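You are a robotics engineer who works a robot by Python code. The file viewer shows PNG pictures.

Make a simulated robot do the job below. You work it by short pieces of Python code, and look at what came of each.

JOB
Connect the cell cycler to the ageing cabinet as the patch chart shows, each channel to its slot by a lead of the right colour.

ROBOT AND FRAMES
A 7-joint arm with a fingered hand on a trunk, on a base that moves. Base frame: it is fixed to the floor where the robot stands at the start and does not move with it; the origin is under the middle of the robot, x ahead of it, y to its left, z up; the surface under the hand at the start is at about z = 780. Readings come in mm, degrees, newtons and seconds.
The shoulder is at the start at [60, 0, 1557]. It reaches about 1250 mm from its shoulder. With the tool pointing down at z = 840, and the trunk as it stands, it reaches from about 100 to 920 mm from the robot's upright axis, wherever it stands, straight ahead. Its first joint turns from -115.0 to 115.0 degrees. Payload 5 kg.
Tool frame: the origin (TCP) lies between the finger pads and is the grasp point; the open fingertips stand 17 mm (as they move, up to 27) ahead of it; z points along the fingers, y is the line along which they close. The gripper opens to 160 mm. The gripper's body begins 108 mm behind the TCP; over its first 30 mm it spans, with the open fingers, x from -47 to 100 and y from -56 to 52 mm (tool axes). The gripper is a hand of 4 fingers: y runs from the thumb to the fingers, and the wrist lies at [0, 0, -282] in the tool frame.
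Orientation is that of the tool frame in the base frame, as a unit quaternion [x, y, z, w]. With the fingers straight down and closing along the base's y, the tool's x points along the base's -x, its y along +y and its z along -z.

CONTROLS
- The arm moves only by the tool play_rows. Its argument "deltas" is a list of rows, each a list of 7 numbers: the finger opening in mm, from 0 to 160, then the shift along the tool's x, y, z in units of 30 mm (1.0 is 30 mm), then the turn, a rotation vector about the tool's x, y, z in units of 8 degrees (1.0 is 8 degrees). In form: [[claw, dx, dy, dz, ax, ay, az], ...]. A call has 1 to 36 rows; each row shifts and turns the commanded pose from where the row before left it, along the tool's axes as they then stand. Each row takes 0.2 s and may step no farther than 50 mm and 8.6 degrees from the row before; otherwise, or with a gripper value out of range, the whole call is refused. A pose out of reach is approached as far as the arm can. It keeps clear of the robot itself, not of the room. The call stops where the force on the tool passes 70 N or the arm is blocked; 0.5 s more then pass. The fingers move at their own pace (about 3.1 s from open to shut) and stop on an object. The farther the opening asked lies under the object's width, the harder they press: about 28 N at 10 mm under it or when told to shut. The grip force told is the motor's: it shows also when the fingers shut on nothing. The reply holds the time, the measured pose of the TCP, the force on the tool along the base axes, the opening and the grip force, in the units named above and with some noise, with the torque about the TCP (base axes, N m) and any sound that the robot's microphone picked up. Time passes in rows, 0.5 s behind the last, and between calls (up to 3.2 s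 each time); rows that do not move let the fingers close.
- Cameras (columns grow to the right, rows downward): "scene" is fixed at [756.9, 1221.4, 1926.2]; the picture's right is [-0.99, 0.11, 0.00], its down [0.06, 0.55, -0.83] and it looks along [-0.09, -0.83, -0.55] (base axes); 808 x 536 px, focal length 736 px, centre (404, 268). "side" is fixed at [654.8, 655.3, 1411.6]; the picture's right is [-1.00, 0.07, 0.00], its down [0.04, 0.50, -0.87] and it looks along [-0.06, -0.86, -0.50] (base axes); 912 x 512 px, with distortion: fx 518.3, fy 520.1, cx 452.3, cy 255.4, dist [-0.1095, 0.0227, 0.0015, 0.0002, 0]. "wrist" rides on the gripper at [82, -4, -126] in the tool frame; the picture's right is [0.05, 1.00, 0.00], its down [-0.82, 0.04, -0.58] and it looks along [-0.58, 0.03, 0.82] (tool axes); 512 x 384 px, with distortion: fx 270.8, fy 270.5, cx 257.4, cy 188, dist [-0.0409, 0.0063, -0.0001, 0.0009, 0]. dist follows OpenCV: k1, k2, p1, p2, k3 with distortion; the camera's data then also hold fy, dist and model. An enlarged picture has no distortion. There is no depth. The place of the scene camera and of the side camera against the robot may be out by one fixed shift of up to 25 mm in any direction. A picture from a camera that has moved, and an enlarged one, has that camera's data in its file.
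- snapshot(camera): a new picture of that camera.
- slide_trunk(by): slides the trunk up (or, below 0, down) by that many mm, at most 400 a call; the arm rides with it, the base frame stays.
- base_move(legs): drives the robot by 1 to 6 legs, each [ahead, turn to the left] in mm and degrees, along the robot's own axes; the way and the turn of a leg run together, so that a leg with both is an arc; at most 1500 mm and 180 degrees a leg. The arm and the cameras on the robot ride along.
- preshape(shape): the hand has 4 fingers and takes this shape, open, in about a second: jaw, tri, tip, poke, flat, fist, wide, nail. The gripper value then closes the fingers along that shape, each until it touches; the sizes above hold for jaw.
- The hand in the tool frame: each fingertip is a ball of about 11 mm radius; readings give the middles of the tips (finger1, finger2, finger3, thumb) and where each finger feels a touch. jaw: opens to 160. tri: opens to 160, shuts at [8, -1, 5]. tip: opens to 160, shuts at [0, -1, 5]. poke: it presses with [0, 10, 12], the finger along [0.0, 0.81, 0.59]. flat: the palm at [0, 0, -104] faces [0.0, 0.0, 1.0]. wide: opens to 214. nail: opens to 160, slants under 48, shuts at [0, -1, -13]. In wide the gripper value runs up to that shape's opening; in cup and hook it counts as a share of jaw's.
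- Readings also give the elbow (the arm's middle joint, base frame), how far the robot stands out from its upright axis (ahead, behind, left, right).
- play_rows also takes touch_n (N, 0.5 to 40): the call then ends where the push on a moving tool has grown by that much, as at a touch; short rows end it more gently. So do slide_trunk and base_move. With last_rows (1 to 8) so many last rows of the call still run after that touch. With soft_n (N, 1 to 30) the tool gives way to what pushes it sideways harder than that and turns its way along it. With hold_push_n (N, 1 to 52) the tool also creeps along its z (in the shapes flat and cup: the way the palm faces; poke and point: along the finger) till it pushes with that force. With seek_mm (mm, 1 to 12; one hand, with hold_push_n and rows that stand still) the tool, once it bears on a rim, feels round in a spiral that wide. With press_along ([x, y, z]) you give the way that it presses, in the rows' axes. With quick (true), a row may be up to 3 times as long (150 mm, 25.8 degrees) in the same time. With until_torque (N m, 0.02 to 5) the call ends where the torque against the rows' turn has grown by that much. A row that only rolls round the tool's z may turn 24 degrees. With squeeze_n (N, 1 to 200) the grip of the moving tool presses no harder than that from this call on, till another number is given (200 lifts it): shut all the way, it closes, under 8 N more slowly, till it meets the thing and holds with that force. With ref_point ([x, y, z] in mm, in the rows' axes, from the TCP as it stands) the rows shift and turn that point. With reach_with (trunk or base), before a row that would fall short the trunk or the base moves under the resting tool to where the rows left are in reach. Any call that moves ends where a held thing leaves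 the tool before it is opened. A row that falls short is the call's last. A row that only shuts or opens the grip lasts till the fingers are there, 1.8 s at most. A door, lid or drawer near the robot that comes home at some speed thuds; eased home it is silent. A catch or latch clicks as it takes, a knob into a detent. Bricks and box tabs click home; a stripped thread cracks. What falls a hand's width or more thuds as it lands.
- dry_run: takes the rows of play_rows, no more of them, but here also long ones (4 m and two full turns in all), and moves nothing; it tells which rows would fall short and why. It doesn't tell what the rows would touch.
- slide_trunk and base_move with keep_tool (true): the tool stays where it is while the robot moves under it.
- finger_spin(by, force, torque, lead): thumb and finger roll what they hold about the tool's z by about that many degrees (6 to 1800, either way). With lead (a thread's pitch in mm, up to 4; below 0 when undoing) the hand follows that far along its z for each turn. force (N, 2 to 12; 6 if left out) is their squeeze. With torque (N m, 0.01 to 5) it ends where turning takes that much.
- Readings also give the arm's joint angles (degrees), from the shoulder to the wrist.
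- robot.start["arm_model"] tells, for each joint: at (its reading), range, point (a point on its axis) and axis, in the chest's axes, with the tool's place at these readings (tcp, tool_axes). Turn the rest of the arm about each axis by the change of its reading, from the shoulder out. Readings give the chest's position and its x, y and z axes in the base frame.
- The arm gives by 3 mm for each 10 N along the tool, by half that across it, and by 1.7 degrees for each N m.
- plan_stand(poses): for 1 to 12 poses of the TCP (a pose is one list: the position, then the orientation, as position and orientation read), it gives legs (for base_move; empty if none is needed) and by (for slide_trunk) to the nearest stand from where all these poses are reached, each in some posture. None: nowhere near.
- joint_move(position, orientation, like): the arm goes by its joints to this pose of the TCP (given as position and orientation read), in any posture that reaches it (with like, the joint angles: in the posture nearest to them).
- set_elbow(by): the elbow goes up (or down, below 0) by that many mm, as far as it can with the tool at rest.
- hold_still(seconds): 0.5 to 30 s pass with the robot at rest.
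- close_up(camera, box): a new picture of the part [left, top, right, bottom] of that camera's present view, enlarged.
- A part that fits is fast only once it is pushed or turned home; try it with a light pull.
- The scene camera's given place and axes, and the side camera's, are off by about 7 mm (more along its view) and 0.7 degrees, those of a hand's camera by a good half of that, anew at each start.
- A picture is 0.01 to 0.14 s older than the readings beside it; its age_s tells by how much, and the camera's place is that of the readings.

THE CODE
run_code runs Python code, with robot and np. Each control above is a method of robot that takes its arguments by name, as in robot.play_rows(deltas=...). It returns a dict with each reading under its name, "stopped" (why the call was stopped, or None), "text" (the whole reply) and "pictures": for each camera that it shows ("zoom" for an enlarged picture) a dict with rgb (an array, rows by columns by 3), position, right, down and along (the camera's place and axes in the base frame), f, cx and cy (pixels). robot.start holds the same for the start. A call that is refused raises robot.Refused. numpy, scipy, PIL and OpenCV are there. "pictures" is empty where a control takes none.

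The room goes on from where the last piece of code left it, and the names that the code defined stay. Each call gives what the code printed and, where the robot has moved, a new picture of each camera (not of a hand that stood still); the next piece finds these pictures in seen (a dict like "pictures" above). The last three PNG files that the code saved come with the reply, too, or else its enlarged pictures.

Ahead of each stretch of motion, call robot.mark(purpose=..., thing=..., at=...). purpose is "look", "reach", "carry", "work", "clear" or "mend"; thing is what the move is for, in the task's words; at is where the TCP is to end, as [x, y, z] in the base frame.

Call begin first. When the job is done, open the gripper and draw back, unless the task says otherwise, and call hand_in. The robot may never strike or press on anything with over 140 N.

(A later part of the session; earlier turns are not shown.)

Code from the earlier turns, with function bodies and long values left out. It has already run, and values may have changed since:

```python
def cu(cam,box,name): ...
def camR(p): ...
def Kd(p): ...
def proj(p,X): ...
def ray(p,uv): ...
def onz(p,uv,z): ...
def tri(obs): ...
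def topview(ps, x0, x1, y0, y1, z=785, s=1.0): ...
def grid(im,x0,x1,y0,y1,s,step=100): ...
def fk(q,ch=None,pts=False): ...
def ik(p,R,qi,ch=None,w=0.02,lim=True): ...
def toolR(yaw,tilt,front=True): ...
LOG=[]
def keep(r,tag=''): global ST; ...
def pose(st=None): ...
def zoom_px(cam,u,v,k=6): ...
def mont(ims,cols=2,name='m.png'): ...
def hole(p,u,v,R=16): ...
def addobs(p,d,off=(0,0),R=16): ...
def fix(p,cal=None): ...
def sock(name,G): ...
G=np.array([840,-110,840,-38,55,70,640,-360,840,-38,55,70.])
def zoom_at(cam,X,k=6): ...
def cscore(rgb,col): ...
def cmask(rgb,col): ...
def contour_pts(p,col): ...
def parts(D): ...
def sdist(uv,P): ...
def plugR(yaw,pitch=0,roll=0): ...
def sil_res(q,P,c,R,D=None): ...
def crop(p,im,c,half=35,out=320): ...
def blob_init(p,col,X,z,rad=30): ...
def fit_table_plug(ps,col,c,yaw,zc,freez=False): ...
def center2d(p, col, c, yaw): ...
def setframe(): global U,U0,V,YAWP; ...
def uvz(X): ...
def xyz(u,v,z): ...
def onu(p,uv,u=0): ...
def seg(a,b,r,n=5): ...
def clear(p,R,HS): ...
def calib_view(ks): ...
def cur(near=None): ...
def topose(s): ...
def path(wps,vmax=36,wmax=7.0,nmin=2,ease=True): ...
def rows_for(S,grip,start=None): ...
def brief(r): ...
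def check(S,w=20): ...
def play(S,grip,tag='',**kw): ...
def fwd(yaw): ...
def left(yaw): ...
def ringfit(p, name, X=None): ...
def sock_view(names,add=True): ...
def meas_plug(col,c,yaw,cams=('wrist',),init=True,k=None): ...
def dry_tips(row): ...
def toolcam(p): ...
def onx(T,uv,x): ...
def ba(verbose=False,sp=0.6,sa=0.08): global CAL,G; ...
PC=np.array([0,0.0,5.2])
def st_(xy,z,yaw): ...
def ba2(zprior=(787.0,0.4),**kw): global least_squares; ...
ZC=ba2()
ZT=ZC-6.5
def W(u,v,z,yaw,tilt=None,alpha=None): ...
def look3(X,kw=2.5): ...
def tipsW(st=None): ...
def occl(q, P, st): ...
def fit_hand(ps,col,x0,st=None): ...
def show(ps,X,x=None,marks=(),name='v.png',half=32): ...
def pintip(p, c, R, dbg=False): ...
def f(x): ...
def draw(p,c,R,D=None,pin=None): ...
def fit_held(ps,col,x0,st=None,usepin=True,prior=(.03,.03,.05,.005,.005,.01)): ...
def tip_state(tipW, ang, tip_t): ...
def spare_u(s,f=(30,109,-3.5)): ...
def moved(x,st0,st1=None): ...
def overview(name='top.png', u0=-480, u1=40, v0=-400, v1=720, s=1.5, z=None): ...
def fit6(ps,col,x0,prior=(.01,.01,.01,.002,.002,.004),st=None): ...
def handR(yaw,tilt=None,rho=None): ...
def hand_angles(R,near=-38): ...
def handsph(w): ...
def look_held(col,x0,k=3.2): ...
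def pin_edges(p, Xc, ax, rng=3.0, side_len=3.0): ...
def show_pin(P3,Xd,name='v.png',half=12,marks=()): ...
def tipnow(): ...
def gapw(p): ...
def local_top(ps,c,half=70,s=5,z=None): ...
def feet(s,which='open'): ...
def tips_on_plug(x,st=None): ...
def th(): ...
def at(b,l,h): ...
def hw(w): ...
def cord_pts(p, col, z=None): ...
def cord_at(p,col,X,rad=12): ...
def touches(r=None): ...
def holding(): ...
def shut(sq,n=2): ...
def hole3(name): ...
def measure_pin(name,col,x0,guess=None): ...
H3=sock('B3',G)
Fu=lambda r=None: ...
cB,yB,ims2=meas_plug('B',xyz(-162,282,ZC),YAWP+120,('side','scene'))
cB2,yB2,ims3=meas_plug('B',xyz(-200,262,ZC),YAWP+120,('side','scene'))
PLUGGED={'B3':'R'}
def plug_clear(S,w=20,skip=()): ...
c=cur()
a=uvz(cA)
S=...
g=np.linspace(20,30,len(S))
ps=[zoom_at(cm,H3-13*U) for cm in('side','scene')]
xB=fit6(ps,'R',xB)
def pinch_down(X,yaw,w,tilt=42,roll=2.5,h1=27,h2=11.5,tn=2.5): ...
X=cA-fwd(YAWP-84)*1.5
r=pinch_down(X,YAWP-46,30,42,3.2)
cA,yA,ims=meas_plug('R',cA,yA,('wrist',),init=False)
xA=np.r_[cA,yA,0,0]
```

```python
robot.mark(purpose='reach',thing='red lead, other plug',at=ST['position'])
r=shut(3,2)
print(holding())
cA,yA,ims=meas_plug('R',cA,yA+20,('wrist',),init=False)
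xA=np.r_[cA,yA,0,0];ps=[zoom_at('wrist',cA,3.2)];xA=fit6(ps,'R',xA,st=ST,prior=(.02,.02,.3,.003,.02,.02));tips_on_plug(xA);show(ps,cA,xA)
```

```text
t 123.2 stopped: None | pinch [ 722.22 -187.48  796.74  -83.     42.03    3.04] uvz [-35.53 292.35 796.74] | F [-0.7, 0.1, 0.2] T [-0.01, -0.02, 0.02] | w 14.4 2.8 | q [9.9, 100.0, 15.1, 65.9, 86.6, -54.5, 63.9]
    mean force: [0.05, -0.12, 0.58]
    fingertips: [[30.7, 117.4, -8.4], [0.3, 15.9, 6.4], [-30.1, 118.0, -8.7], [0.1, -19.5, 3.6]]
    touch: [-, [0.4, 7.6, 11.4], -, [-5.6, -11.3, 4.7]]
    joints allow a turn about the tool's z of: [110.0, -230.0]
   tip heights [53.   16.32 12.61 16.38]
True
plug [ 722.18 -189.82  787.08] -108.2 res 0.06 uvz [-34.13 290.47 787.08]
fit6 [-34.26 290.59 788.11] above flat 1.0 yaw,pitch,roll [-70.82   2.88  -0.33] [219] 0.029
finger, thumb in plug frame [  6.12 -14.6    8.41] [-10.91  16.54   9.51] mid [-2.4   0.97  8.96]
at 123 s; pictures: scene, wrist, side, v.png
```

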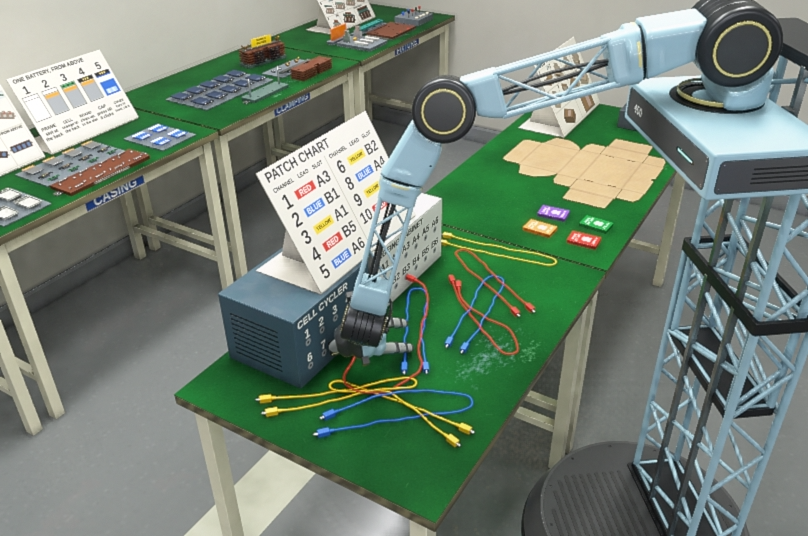

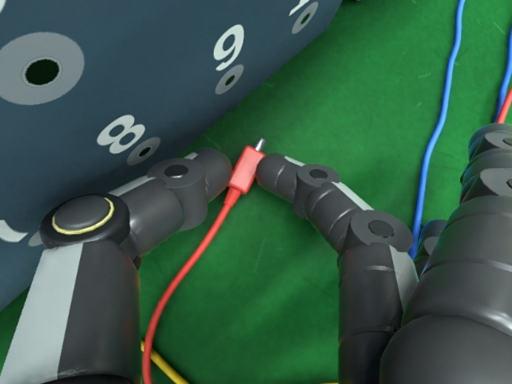

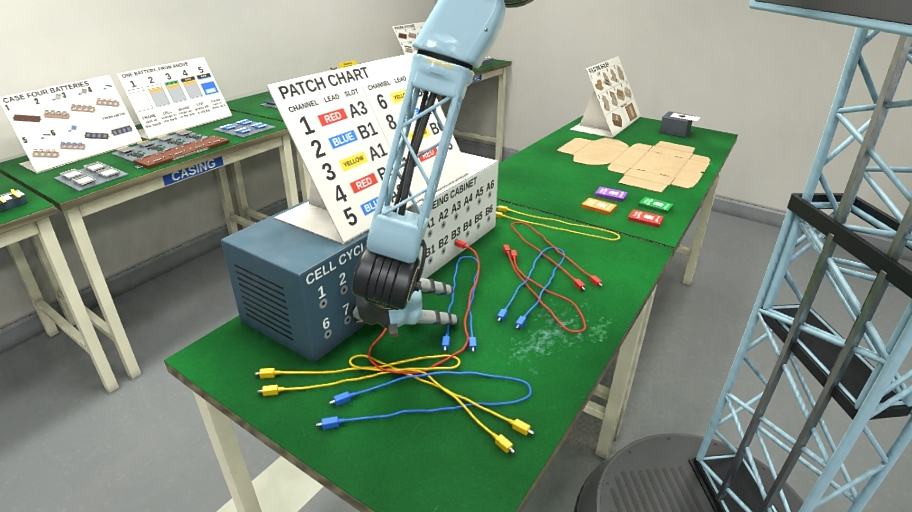

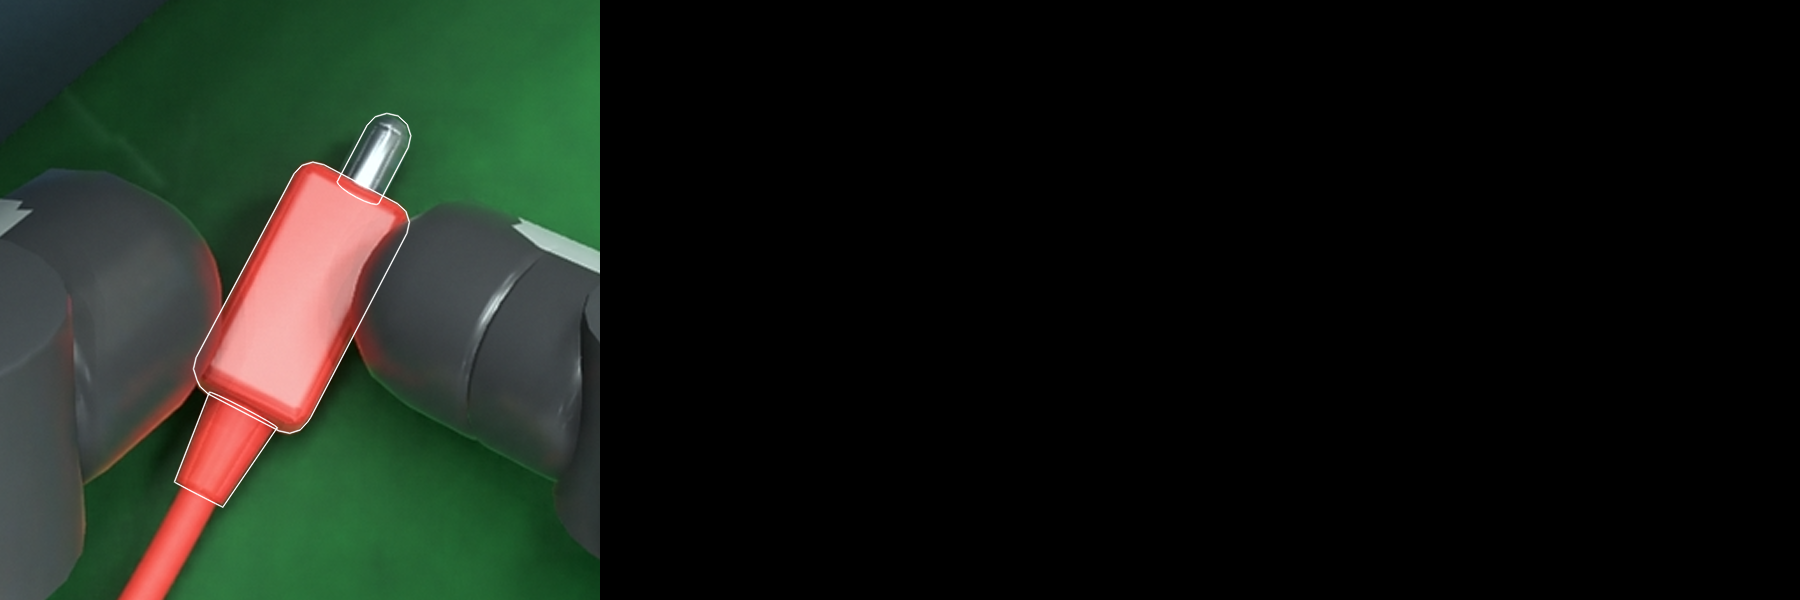

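```python
def inhand(x,st=None):
    tp,tR=pose(st);return tR.T@(x[:3]-tp)
ct=inhand(xA);c=cur(YAWP-45)
T=cB+fwd(yB+180)*2+[0,0,13]
sE=tip_state(T+[0,0,-.3],np.array([YAWP-52,42,4.]),ct)
s0=c.copy();s0[2]+=5;s0[5]=8;s0[:3]-=U*4
s1=c+(sE-c)*.45;s1[2]=ZT+27;s1[5]=10
s2=c+(sE-c)*.8;s2[2]=ZT+34.5;s2[5]=7
s3=sE.copy();s3[2]+=4;s3[:3]+=U*2
S=path([c,s0,s1,s2,s3,sE],vmax=34)
for s in S:
    p,R=topose(s);print(uvz(s[:3]).round(1)-[0,0,round(ZT,1)],(uvz(p+R@np.array([-30,118,-8.7]))-[0,0,ZT]).round(0))
S=np.r_[S,[sE]]
robot.mark(purpose='carry',thing='red lead plug, out from the panel for a deeper grip',at=topose(sE)[0].tolist())
st0=ST
r=play(S,0,'hop',squeeze_n=3);th();print(holding())
if holding():
    r=keep(robot.play_rows(deltas=[[18,0,0,0,0,0,0]]),'open');brief(r)
x=moved(xA,st0);ps=[zoom_at('wrist',x[:3],3.2),zoom_at('side',x[:3]),zoom_at('scene',x[:3])];x=fit6(ps,'R',x,st=ST,prior=(.02,.02,.1,.003,.01,.01));tips_on_plug(x);show(ps,x[:3],x)
```

```text
[-36.3 292.3  18.4] [-143.  232.   20.]
[-51.  292.2  23.2] [-158.  233.   32.]
[-80.7 291.8  25.6] [-189.  236.   36.]
[-110.2  291.4   29.9] [-220.  238.   40.]
[-139.7  291.    34.5] [-251.  240.   39.]
[-160.5  290.6   33. ] [-273.  242.   32.]
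[-166.7  290.6   27.8] [-279.  243.   26.]
t 124.5 stopped: stopped in row 5: the held thing left the tool; the commanded pose is now the measured one | pinch [ 690.53 -164.7   804.57  -85.26   41.61    9.7 ] uvz [-74.54 291.05 804.57] | F [0.0, -0.6, -0.9] T [0.07, 0.01, -0.02] | w 12.1 2.5 | q [9.7, 99.7, 17.9, 66.8, 92.4, -59.7, 58.2]
    fingertips: [[29.8, 111.4, -4.2], [0.0, 11.6, 5.6], [-29.8, 111.0, -3.5], [0.2, -17.3, 2.8]]
    joints allow a turn about the tool's z of: [110.0, -230.0]
   tip heights [69.19 25.65 29.59 22.97]
False
fit6 [-66.59 282.49 788.71] above flat 1.6 yaw,pitch,roll [-100.68   10.51    2.55] [249, 0, 0] 0.021
finger, thumb in plug frame [  5.55 -15.33  17.48] [-18.62   0.71  18.53] mid [-6.53 -7.31 18.01]
at 125 s; pictures: scene, wrist, side, v.png
```

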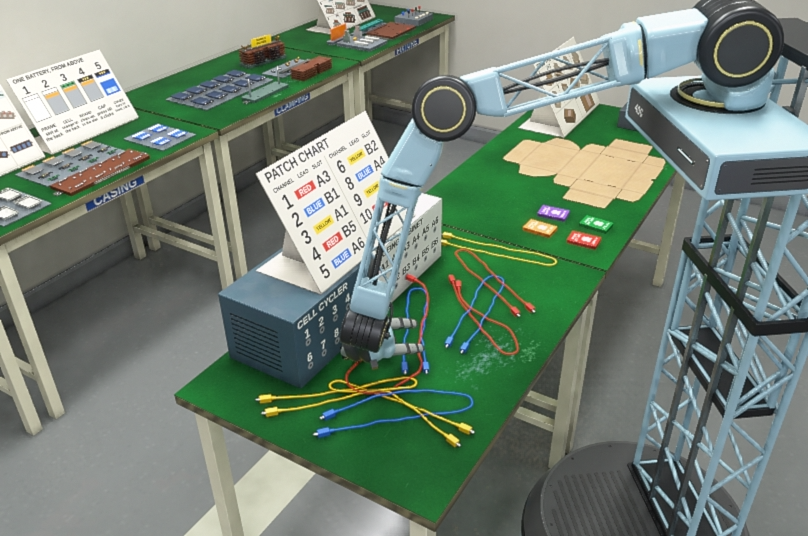

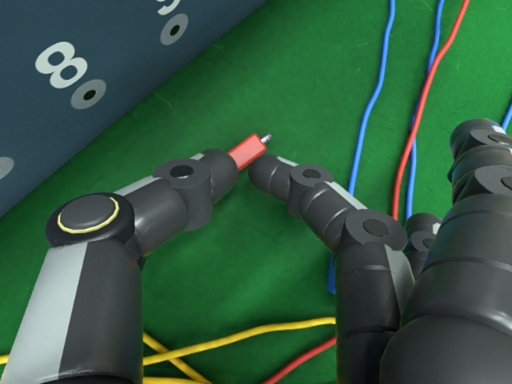

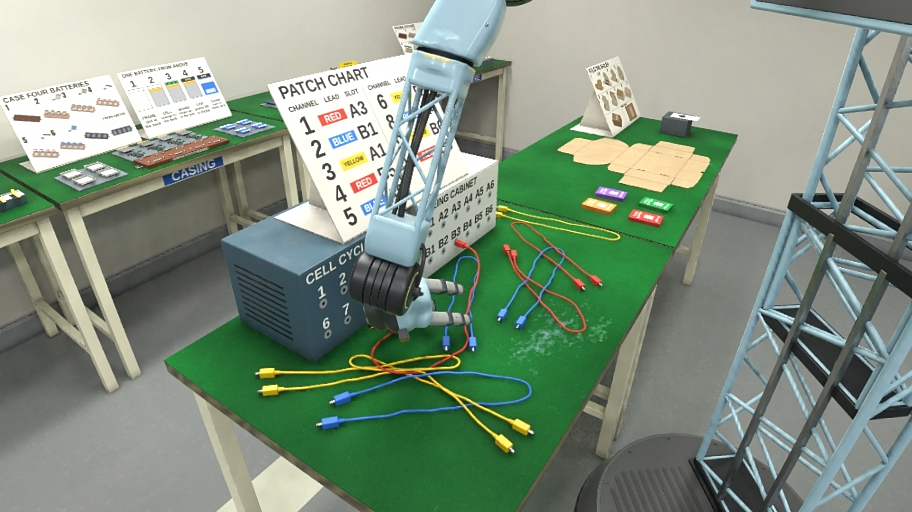

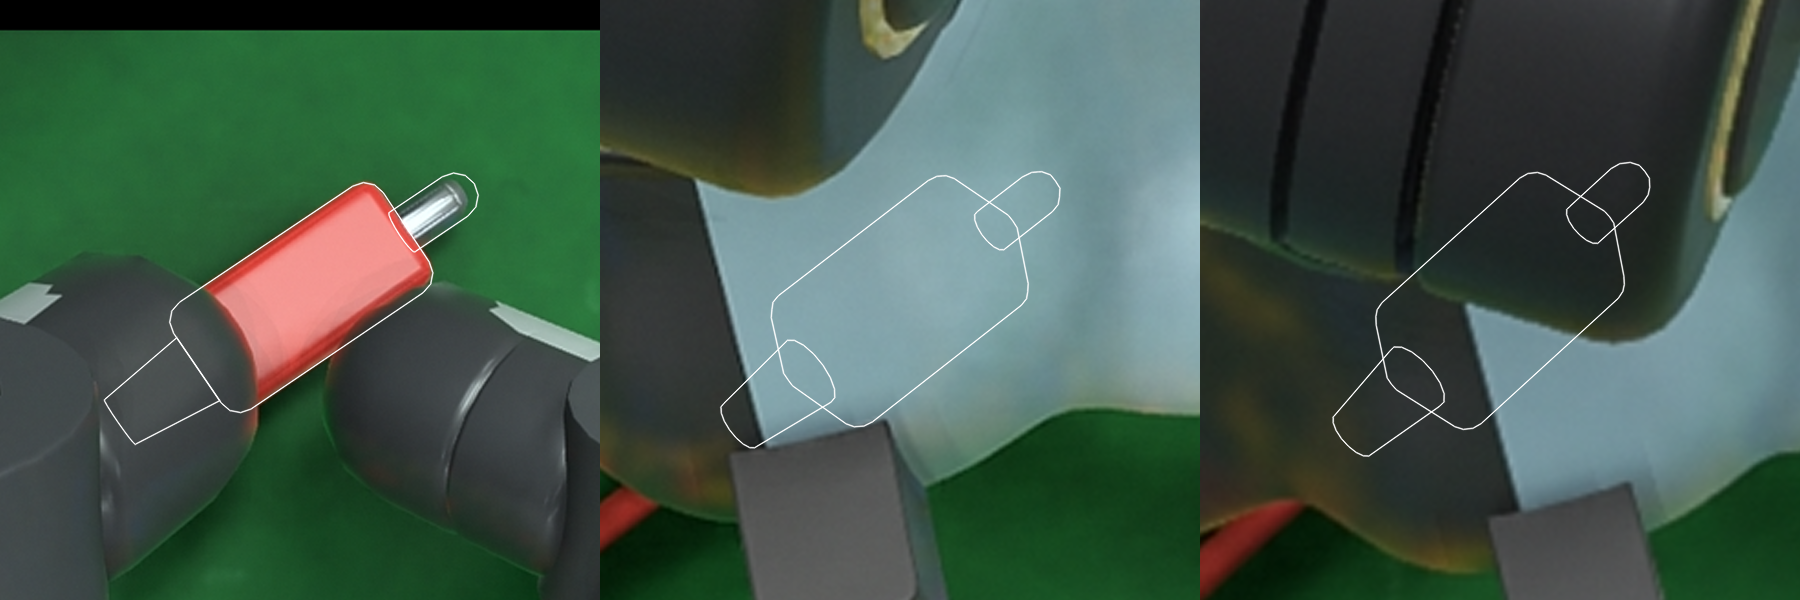

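```python
for tag,s in LOG:
    if 'fingertips' not in s: continue
    tp_,tR_=pose(s);t=touches(s);f=np.array(s['fingertips'])
    d=[None if t[i] is None else np.round((np.array(t[i])-f[i])).astype(int).tolist() for i in (1,3)]
    print(f"{s['clock']:6.1f} {tag:9s} w{s['grip_width']:5.1f} F{s['grasp_force']:4.1f} h",np.round(tipsW(s)[1:,2]-ZT,1),'ang',np.round(hand_angles(tR_)-[YAWP,0,0]).astype(int),'sep',round(f[1,1]-f[3,1],1),d,s['ft_force'],(s['stopped'] or '')[8:48])
```

```text
0.0 start     w159.9 F 0.1 h [397.3 397.8 400.8] ang [-142    0    0] sep 181.8 [None, None] [0.1, 0.0, 0.1] 
   0.9 preshape  w159.9 F 0.0 h [397.3 418.3 401. ] ang [-142    0    0] sep 182.7 [None, None] [0.7, -0.4, -0.2] 
   8.0 jm        w159.9 F 0.1 h [313.8 327.3 316.2] ang [-10  12   0] sep 183.0 [None, None] [-0.5, 0.5, 0.2] 
  11.3 hover     w 18.5 F 0.0 h [45.6 44.7 44.1] ang [-61  40   3] sep 39.8 [None, None] [-0.3, -0.5, 0.1] 
  12.7 down      w 19.6 F 0.0 h [20.5 22.1 21.6] ang [-63  33   0] sep 41.2 [None, None] [0.8, 0.3, 0.8] 
  14.4 touch     w 18.8 F 0.0 h [15.  16.  16.4] ang [-63  33   0] sep 41.2 [None, [-7, -4, 14]] [-0.3, 1.4, 2.0] in row 6: the force on the tool changed 
  16.0 close     w  8.6 F17.8 h [13.7 10.3 14.9] ang [-63  33   0] sep 28.1 [[-2, -5, 0], [-3, 8, 4]] [-2.2, 0.2, 3.0] 
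  17.8 lift      w  0.2 F 7.1 h [58.8 59.4 60.5] ang [-63  33   0] sep 22.0 [None, None] [-0.9, 0.5, -0.2] in row 6: the held thing left the tool; 
  19.3 back      w 29.7 F 0.1 h [68.5 70.  72.1] ang [-63  33   0] sep 53.2 [None, None] [-0.6, 0.5, 0.4] 
  20.2 nail      w159.5 F 0.0 h [67.5 69.6 69.8] ang [-63  33   0] sep 177.3 [None, None] [0.1, -0.7, 0.5] 
  26.1 hover     w 23.2 F 0.1 h [84.1 67.5 86.3] ang [-63  33   0] sep 46.1 [None, None] [0.1, 0.2, -1.1] 
  27.5 back      w 60.0 F 0.1 h [76.2 69.2 78.6] ang [-63  33   0] sep 83.4 [None, None] [-0.6, 0.0, 0.1] 
  28.4 tip       w160.0 F 0.1 h [68.2 70.1 70.8] ang [-63  33   0] sep 179.9 [None, None] [-0.6, 0.0, 0.3] 
  34.9 down      w 19.7 F 0.1 h [23.4 21.1 25.4] ang [-57  32  -2] sep 40.9 [None, None] [0.5, 0.2, 0.3] 
  36.8 touch     w 19.9 F 0.0 h [13.7 11.8 15.7] ang [-57  32  -2] sep 40.9 [[-6, -2, 12], None] [-0.8, 0.4, 2.1] in row 7: the force on the tool changed 
  37.7 close     w  4.8 F 3.8 h [13.1 13.6 17. ] ang [-57  32  -2] sep 33.1 [[-6, -4, 9], [-2, 10, 3]] [-1.7, 1.5, 6.0] 
  38.8 lift      w  6.3 F 2.9 h [22.7 13.6 27.6] ang [-57  32  -2] sep 30.7 [[-1, -8, 1], [-1, 10, 5]] [0.3, 0.2, 0.0] 
  40.3 hold      w  6.3 F 3.4 h [22.6 13.5 27.5] ang [-57  32  -2] sep 30.7 [[-1, -8, 0], [-1, 10, 4]] [0.8, 0.3, 0.1] 
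  41.8 hold      w  6.3 F 2.7 h [22.6 13.5 27.5] ang [-57  32  -2] sep 30.7 [[-1, -8, 1], [-2, 10, 6]] [0.3, 0.4, -0.5] 
  45.5 carry     w  5.6 F 3.2 h [47.7 38.8 51.3] ang [-3 32 -2] sep 32.7 [[-1, -10, 1], [-4, 11, 4]] [-0.3, 0.1, 0.9] 
  46.8 feed      w  0.0 F 3.1 h [46.  45.7 48.3] ang [-5 32 -1] sep 20.9 [None, None] [-0.4, 0.0, 0.0] in row 4: the held thing left the tool; 
  49.4 down      w 19.6 F 0.2 h [29.6 24.8 27. ] ang [-43  58   5] sep 43.7 [None, None] [0.3, -0.2, 0.2] 
  51.1 touch     w 19.6 F 0.1 h [20.4 11.9 19.4] ang [-44  58   3] sep 43.7 [None, None] [1.0, 0.1, 4.4] in row 5: the force on the tool changed 
  52.8 press     w 20.5 F 0.0 h [18.5 10.8 17.1] ang [-44  58   4] sep 43.7 [None, None] [0.3, 0.1, 6.2] in row 5: the force on the tool changed 
  53.9 roll      w 19.9 F 0.0 h [18.7 11.4 16.9] ang [-44  58   4] sep 43.7 [None, None] [0.3, 0.3, 3.3] in row 3: the force on the tool changed 
  55.6 close     w  8.5 F 5.1 h [19.4 12.2 17.9] ang [-45  58   4] sep 32.3 [[0, -8, 1], [-2, 11, 1]] [-3.0, 2.1, 5.6] 
  58.5 carry     w  8.6 F 4.9 h [45.9 25.4 47. ] ang [-1 55  1] sep 31.3 [[-2, -9, 1], [-2, 12, 1]] [0.2, -0.1, 0.2] 
  60.3 feed      w  0.1 F 2.5 h [47.1 37.2 48. ] ang [-2 55  1] sep 20.3 [None, None] [0.0, 0.6, 0.1] in row 6: the held thing left the tool; 
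  62.4 down      w 23.8 F 0.1 h [31.6 39.3 29.7] ang [-20  38   5] sep 45.6 [None, None] [-0.4, 0.4, -0.2] 
  64.2 touch     w 22.9 F 0.1 h [16.7 24.2 14.7] ang [-20  38   5] sep 45.0 [None, [-8, -3, 16]] [-1.1, 0.0, 3.7] in row 6: the force on the tool changed 
  65.6 close     w  7.3 F 3.3 h [17.6 21.  17. ] ang [-20  38   6] sep 32.4 [[0, -7, 2], [-2, 10, 1]] [-0.4, 0.2, 3.8] 
  67.8 shift     w  6.5 F 2.9 h [17.5 12.6 18.1] ang [-16  38   3] sep 32.4 [[-1, -8, 2], [-2, 11, 2]] [0.2, -0.4, -0.7] 
  71.5 setdown   w  5.5 F 3.8 h [21.  13.9 21.2] ang [-22  40   3] sep 23.9 [[-1, -10, 4], [-5, 3, 7]] [3.3, 0.4, 11.5] 
  74.5 open      w 21.1 F 0.0 h [22.2 20.6 20.8] ang [-22  47   3] sep 44.0 [None, None] [-0.3, 1.0, 0.3] 
  76.5 align     w 19.6 F 0.2 h [23.3 20.7 22.2] ang [-64  44   2] sep 42.1 [None, None] [0.5, 0.5, 0.0] 
  78.1 touch     w 18.8 F 0.0 h [15.3 12.4 14.4] ang [-64  44   2] sep 42.1 [None, [-8, -3, 16]] [0.8, 1.5, 1.6] in row 5: the force on the tool changed 
  79.4 close     w  6.8 F 3.1 h [14.4  9.  15.2] ang [-64  44   3] sep 32.2 [[-2, -9, 1], [-2, 11, 4]] [0.8, 0.2, 1.9] 
  81.6 seat      w  7.2 F 2.6 h [15.6 26.1 17.1] ang [-64  10   3] sep 30.6 [[-2, -7, -1], [0, 9, 2]] [0.8, 2.3, 7.1] 
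  84.0 stack     w  4.5 F 3.1 h [26.1 25.1 25.9] ang [-58  28   3] sep 20.3 [[-5, -4, 9], None] [-0.4, -0.1, 1.3] in row 8: the held thing left the tool; 
  85.6 back      w 18.7 F 0.0 h [30.9 29.6 30.3] ang [-63  42   2] sep 41.5 [None, None] [-0.3, 0.8, -0.1] 
  88.4 wedge     w 25.6 F 2.4 h [15.  13.4 13.8] ang [-64  42   2] sep 49.7 [None, [-6, -4, 14]] [3.6, 0.3, 4.8] 
  89.3 close     w 19.1 F 3.7 h [15.5  9.1 15.3] ang [-64  42   3] sep 35.4 [None, None] [0.0, -0.6, 0.7] 
  91.3 step      w  0.0 F 4.1 h [21.1 22.5 21.1] ang [-67  42   5] sep 19.4 [None, None] [0.5, 0.2, -0.4] 
  92.6 cage      w 16.4 F 0.0 h [21.3 26.4 20. ] ang [-67  42   5] sep 37.9 [None, None] [0.3, -0.3, 0.0] 
  94.5 back      w 20.1 F 0.0 h [16.6 16.5 15.9] ang [-64  42   2] sep 43.5 [None, None] [0.3, -0.6, -0.6] 
  95.6 touch     w 19.1 F 0.1 h [16.2 16.8 15.2] ang [-64  42   3] sep 43.5 [None, [-8, -2, 15]] [0.1, 0.5, 1.9] in row 3: the force on the tool changed 
  96.9 close     w  8.5 F 3.2 h [16.  10.3 15.4] ang [-64  42   3] sep 32.0 [[-2, -9, 2], [-1, 10, 4]] [-0.3, 0.4, 0.9] 
  98.8 step      w  7.8 F 3.7 h [21.4 15.5 20.1] ang [-66  42   4] sep 31.6 [[-3, -9, 3], [-2, 11, 2]] [-0.4, -0.6, 1.7] 
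  99.9 cage      w 15.2 F 0.1 h [20.4 23.3 19.2] ang [-66  42   4] sep 38.6 [None, None] [-0.4, -0.2, 1.0] 
 101.9 lower     w 17.4 F 0.0 h [16.7 18.1 14.3] ang [-81  48   5] sep 40.3 [None, [-8, -2, 15]] [-0.8, -0.4, 0.9] in row 7: the force on the tool changed 
 102.6 level     w 17.0 F 0.1 h [15.7 14.9 14.4] ang [-81  48   4] sep 40.3 [None, [-8, -2, 15]] [-0.5, 0.1, 3.3] 
 104.1 close     w  8.3 F 5.3 h [15.3 12.5 15.1] ang [-81  48   4] sep 33.3 [[1, -10, 0], [-2, 11, 0]] [-1.6, 2.9, 2.1] 
 107.6 carry     w  8.4 F 3.1 h [45.7 33.4 46.5] ang [ 2 49  3] sep 33.3 [[2, -10, 0], [0, 11, 0]] [-0.5, 0.5, -0.4] 
 108.7 mouth     w  8.4 F 3.3 h [45.6 35.4 46.3] ang [-1 48  3] sep 33.3 [[2, -9, 1], [-2, 11, 0]] [0.1, -0.6, 0.0] 
 110.4 feed      w  8.7 F 7.4 h [47.8 35.2 47.6] ang [-1 48  3] sep 31.8 [[2, -9, 0], [-1, 9, 0]] [-3.2, 2.1, 0.6] 
 111.9 feed      w  8.5 F10.4 h [47.4 31.2 47.3] ang [-2 49  3] sep 31.0 [[1, -7, -1], [0, 11, 1]] [-2.6, 3.6, 0.4] in row 4: the force on the tool changed 
 113.2 push      w  9.6 F12.1 h [46.7 27.2 46. ] ang [-6 55  3] sep 29.9 [[0, -7, 0], [0, 10, 0]] [-7.1, 7.2, 1.8] 
 114.1 pull      w  9.6 F12.5 h [46.6 27.2 45.9] ang [-6 56  3] sep 29.9 [[0, -7, -1], [-1, 10, 0]] [-4.7, 4.6, 1.6] 
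 115.0 pull      w  8.6 F12.1 h [47.3 27.6 46.9] ang [-6 56  3] sep 30.8 [[0, -8, 1], [-1, 10, 2]] [3.7, -2.5, -1.5] 
 116.9 open      w 20.5 F 0.1 h [46.7 35.7 46.7] ang [-5 56  3] sep 42.8 [None, None] [0.5, -0.1, 0.7] 
 119.6 reach     w 27.6 F 0.0 h [41.8 45.9 40.9] ang [-44  42   4] sep 52.4 [None, None] [-0.4, 0.3, 0.7] 
 121.9 touch     w 28.5 F 0.0 h [15.6 17.5 15.9] ang [-45  42   3] sep 52.4 [None, [-9, -4, 14]] [-0.4, -0.5, 1.4] in row 8: the force on the tool changed 
 123.2 close     w 14.4 F 2.8 h [16.3 12.6 16.4] ang [-45  42   3] sep 35.4 [[0, -8, 5], [-6, 8, 1]] [-0.7, 0.1, 0.2] 
 124.5 hop       w 12.1 F 2.5 h [25.6 29.6 23. ] ang [-48  42  10] sep 28.9 [None, None] [0.0, -0.6, -0.9] in row 5: the held thing left the tool;
at 125 s; pictures: none, as the robot has not moved
```

```python
cA,yA,ims=meas_plug('R',x[:3],x[3],('wrist',),init=False);print(yA-YAWP)
yA=(yA-YAWP+180)%360-180+YAWP
c=cur(YAWP-50);a=uvz(cA)
S=path([c,W(-92,290,ZT+42,YAWP-70,24,5),W(a[0]-22,a[1]+6,ZT+42,yA,0,-4)],vmax=40,wmax=8)
print(len(S),[check([s],44).round(0).tolist() for s in S])
print(robot.dry_run(deltas=rows_for(S,44))['text'][:300])
robot.mark(purpose='mend',thing='red lead plug that slipped',at=topose(S[-1])[0].tolist())
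r=play(S,np.linspace(20,44,len(S)),'reach');th()
cA,yA,ims=meas_plug('R',cA,yA,('wrist',),init=False)
tp,tR=pose();K=tp+tR@np.array([0,-60,-56.])
ps=[zoom_at('side',K,4),zoom_at('scene',K,5)];show(ps,K,None,[K,K+U*19],half=70);mont(ims,1,'m.png');print(uvz(K))
```

```text
plug [ 690.11 -176.97  787.08] -135.0 res 0.08 uvz [-67.38 281.06 787.08]
-97.35812530232846
11 [[31.0, 64.0, 7.0], [29.0, 62.0, 13.0], [26.0, 63.0, 19.0], [23.0, 57.0, 24.0], [18.0, 51.0, 25.0], [15.0, 47.0, 26.0], [12.0, 46.0, 27.0], [12.0, 47.0, 28.0], [12.0, 50.0, 29.0], [13.0, 51.0, 28.0], [14.0, 51.0, 27.0]]
every row is in reach
fingertips at the last pose, as now bent (base frame): [[568.0, -92.0, 833.0], [669.0, -150.0, 821.0], [610.0, -49.0, 833.0], [688.0, -169.0, 826.0]]
t 128.1 stopped: None | pinch [ 677.96 -158.65  823.81  225.18   -0.07   -4.  ] uvz [-88.19 288.16 823.81] | F [-0.3, 0.9, -0.3] T [-0.02, -0.03, -0.03] | w 41.8 0.0 | q [33.0, 89.8, 24.6, 85.1, 91.7, -25.3, 98.2]
    fingertips: [[30.1, 125.2, -15.4], [-0.3, 32.4, 7.0], [-30.2, 123.9, -15.6], [0.6, -34.1, 4.3]]
    joints allow a turn about the tool's z of: [120.0, -270.0]
   tip heights [55.01 39.18 55.37 46.51]
plug [ 690.42 -177.09  787.08] -134.5 res 0.04 uvz [-67.06 281.17 787.08]
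[-33.05 281.12 889.05]
at 128 s; pictures: scene, wrist, side, v.png, m.png
```

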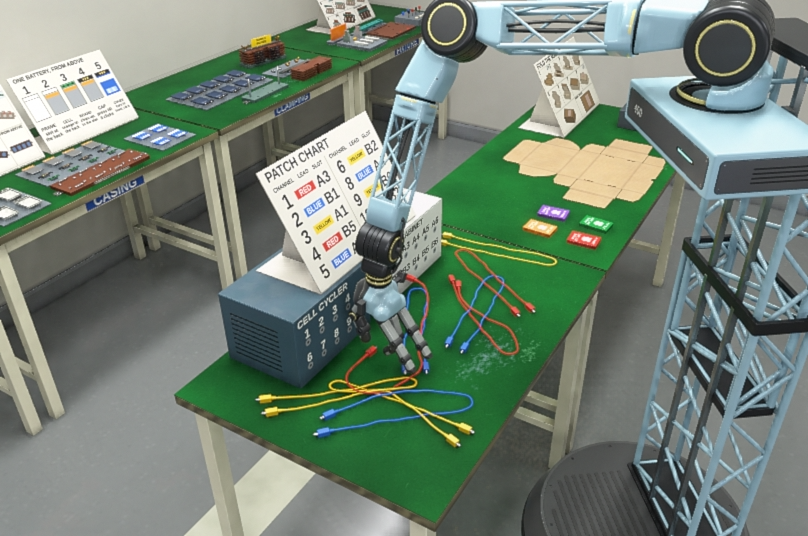

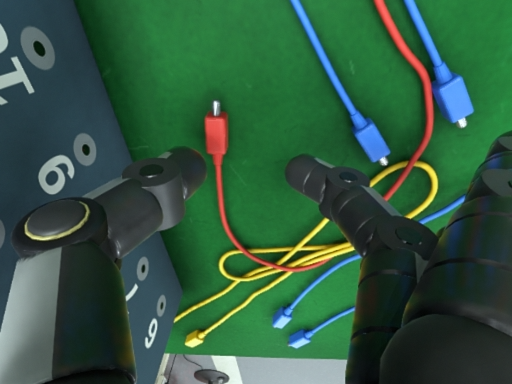

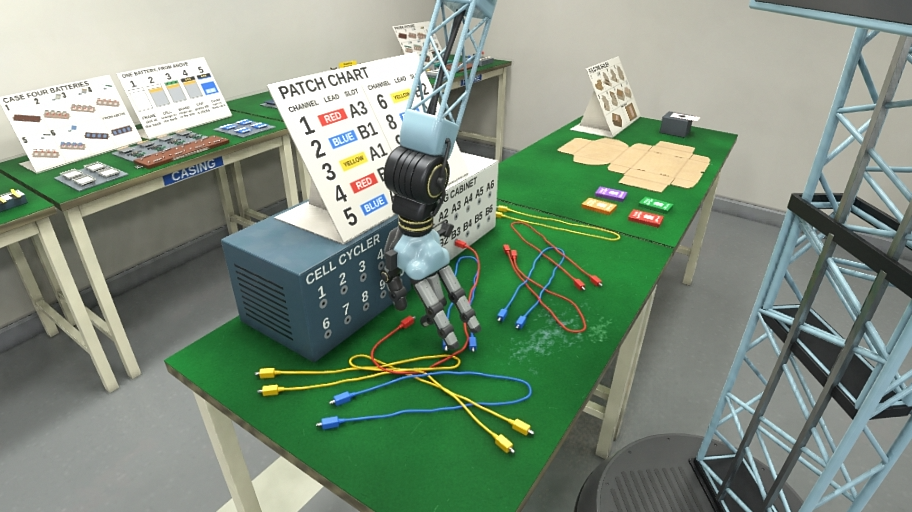

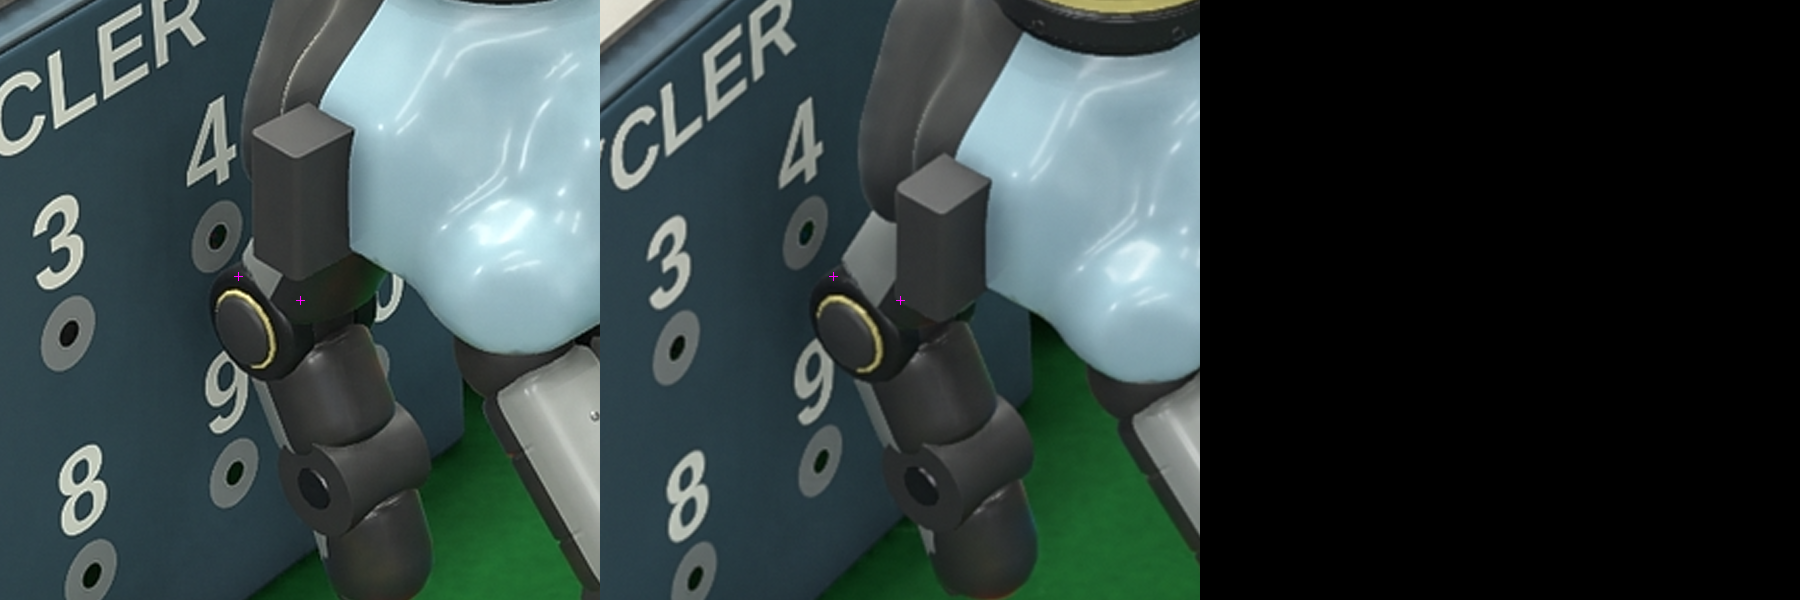

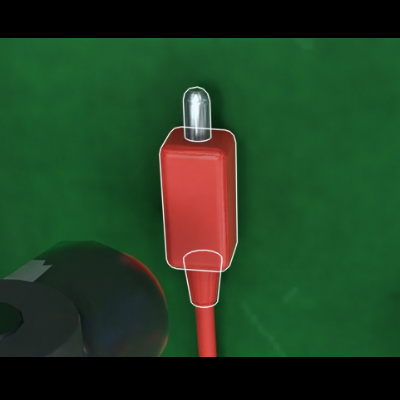

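```python
yA=(yA-YAWP+180)%360-180+YAWP
def cur(near=None):
    p,R=pose();return np.r_[p+R@PC,hand_angles(R,YAWP if near is None else near)]
X=cA-fwd(yA)*4.5-left(yA)*6.5
print(check([np.r_[X[:2],ZT+13,yA,0,-4]],34))
r=pinch_down(X,yA,34,0,-4,h1=28,h2=9)
r=shut(5,2);print(holding())
xA=np.r_[cA-left(yA)*6,yA,0,0];ps=[zoom_at('wrist',xA[:3],3.2),zoom_at('side',xA[:3]),zoom_at('scene',xA[:3])];xA=fit6(ps,'R',xA,st=ST,prior=(.02,.02,.1,.003,.01,.01));tips_on_plug(xA);show(ps,xA[:3],xA)
```

```text
[-1.01 44.1  -1.25]
t 130.7 stopped: stopped in row 10: the force on the tool changed by as much as was asked; the commanded pose now lies on the row's line, as far along as the tool got | pinch [ 688.45 -168.85  795.41 -134.82   -0.01   -3.85] uvz [-73.66 286.49 795.41] | F [0.2, -0.2, 0.8] T [0.01, 0.04, -0.02] | w 35.8 0.1 | q [33.6, 93.7, 25.6, 79.4, 94.5, -26.1, 92.5]
    fingertips: [[30.1, 125.2, -15.4], [-0.4, 27.2, 5.7], [-29.4, 125.6, -14.8], [-0.8, -29.5, 4.4]]
    touch: [-, [0.4, 25.0, 18.7], -, -]
    joints allow a turn about the tool's z of: [80.0, -260.0]
   tip heights [26.97 12.5  26.35 17.61]
t 132.9 stopped: None | pinch [ 688.55 -168.95  795.31 -134.67    0.04   -3.96] uvz [-73.51 286.47 795.31] | F [-0.6, 0.5, 0.7] T [0.03, 0.06, -0.02] | w 9.4 4.8 | q [33.6, 93.7, 25.5, 79.4, 94.4, -26.1, 92.6]
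    mean force: [-0.1, 0.2, 0.59]
    fingertips: [[29.6, 112.8, -4.7], [0.2, 9.1, 5.8], [-30.1, 111.0, -4.1], [0.2, -23.4, 4.1]]
    touch: [[37.2, 124.8, -1.7], [0.2, -0.5, 6.6], -, [0.4, -13.0, 7.1]]
    joints allow a turn about the tool's z of: [80.0, -260.0]
   tip heights [16.84 13.5  16.32 17.44]
True
fit6 [-68.03 281.77 786.71] above flat -0.4 yaw,pitch,roll [-100.68    1.93   12.29] [222, 160, 133] 0.162
finger, thumb in plug frame [ -2.58 -13.33  10.54] [-4.49 19.03  7.59] mid [-3.53  2.85  9.07]
at 133 s; pictures: scene, wrist, side, v.png
```

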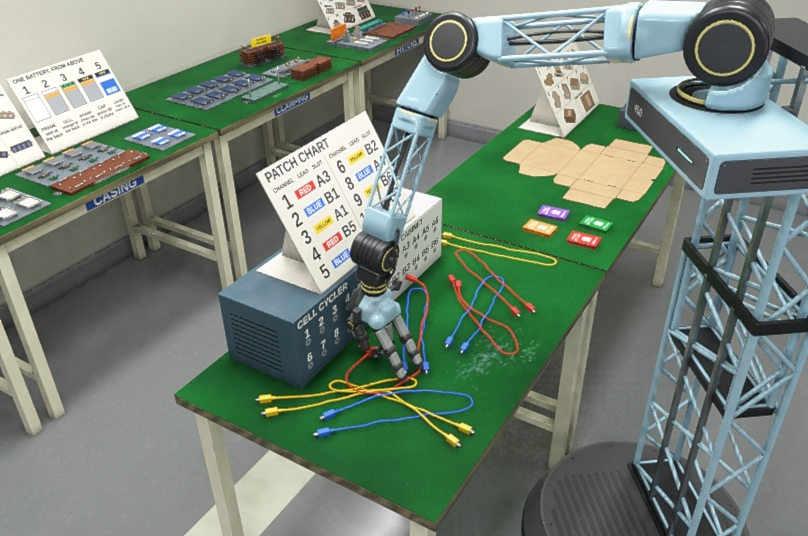

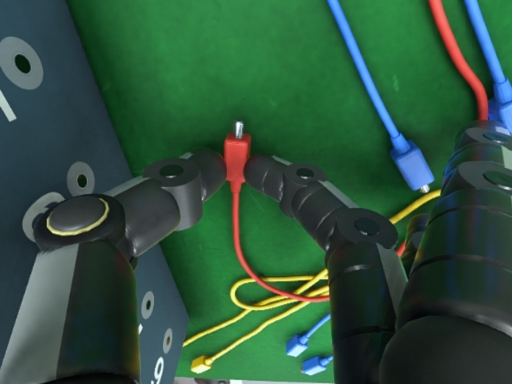

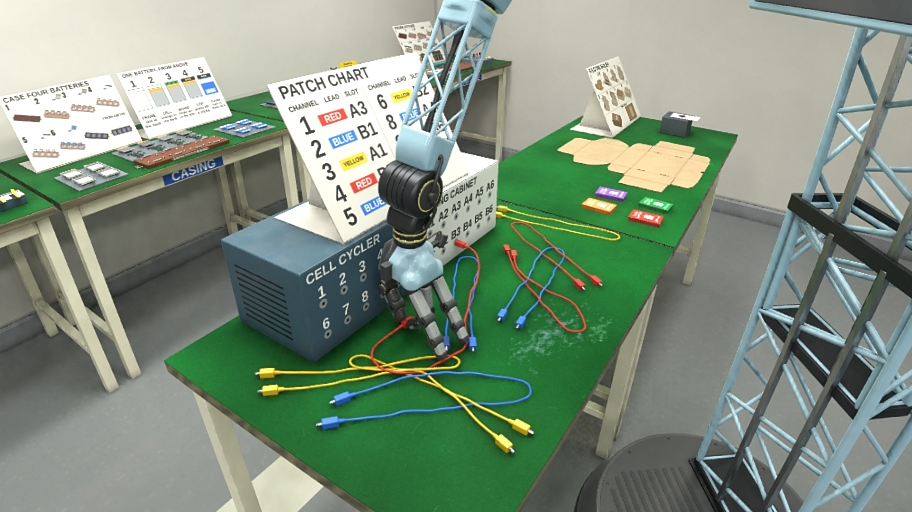

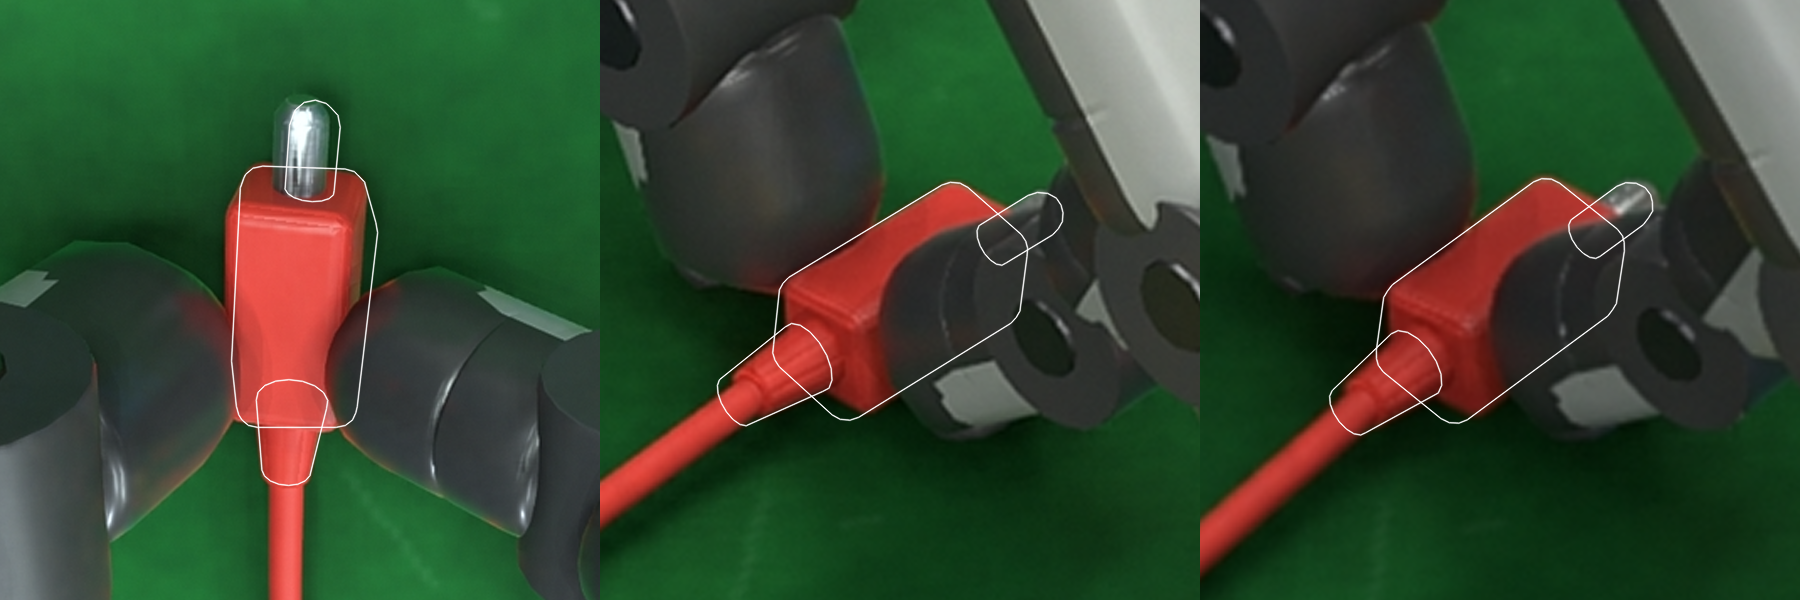

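```python
c=cur();s=c.copy();s[5]=-0.8;s[2]-=1.0;s[:3]-=left(c[3])*1.5+fwd(c[3])*0.5
print(check([s],22))
S=np.array([c+(s-c)*.5,s])
r=play(S,22,'level');th()
r=keep(robot.play_rows(deltas=[[0,0,0,0,0,0,0]]*2,squeeze_n=5,hold_push_n=3),'close');brief(r);th();print(holding())
xA=np.r_[cA,yA,0,0];ps=[zoom_at('wrist',xA[:3],3.2),zoom_at('side',xA[:3]),zoom_at('scene',xA[:3])];xA=fit6(ps,'R',xA,st=ST,prior=(.02,.02,.1,.003,.01,.01));tips_on_plug(xA);show(ps,xA[:3],xA)
```

```text
[-0.48 39.    0.25]
t 133.8 stopped: None | pinch [ 686.75 -168.07  793.6  -134.82    0.14   -0.93] uvz [-75.48 286.07 793.6 ] | F [0.1, -1.6, -0.8] T [0.0, 0.01, -0.02] | w 14.2 0.2 | q [35.9, 95.3, 28.9, 77.3, 100.0, -29.4, 84.0]
    fingertips: [[29.6, 112.8, -4.7], [-0.5, 12.1, 6.2], [-30.1, 111.0, -4.1], [-0.7, -25.3, 4.4]]
    joints allow a turn about the tool's z of: [130.0, -250.0]
   tip heights [21.15 11.82 20.43 14.23]
t 136.0 stopped: None | pinch [ 687.36 -166.96  792.4  -134.82    0.03   -0.98] uvz [-75.67 287.32 792.4 ] | F [-0.4, 0.8, 4.0] T [-0.04, -0.01, 0.0] | w 10.9 4.7 | q [35.9, 95.3, 28.9, 77.2, 99.9, -29.4, 84.1]
    mean force: [-0.17, 0.16, 3.31]
    fingertips: [[30.1, 105.3, 0.1], [-0.2, 9.8, 5.7], [-29.8, 106.6, -1.4], [-0.7, -22.4, 4.0]]
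    touch: [-, [0.8, 3.2, 8.1], -, [0.3, -15.9, 7.4]]
    joints allow a turn about the tool's z of: [130.0, -250.0]
   tip heights [15.14 11.15 16.58 13.4 ]
True
fit6 [-70.   280.98 786.55] above flat -0.5 yaw,pitch,roll [-99.14   0.05   3.85] [332, 156, 139] 0.071
finger, thumb in plug frame [ -5.22 -16.01   6.28] [-6.81 16.2   6.37] mid [-6.01  0.09  6.33]
at 136 s; pictures: scene, wrist, side, v.png
```

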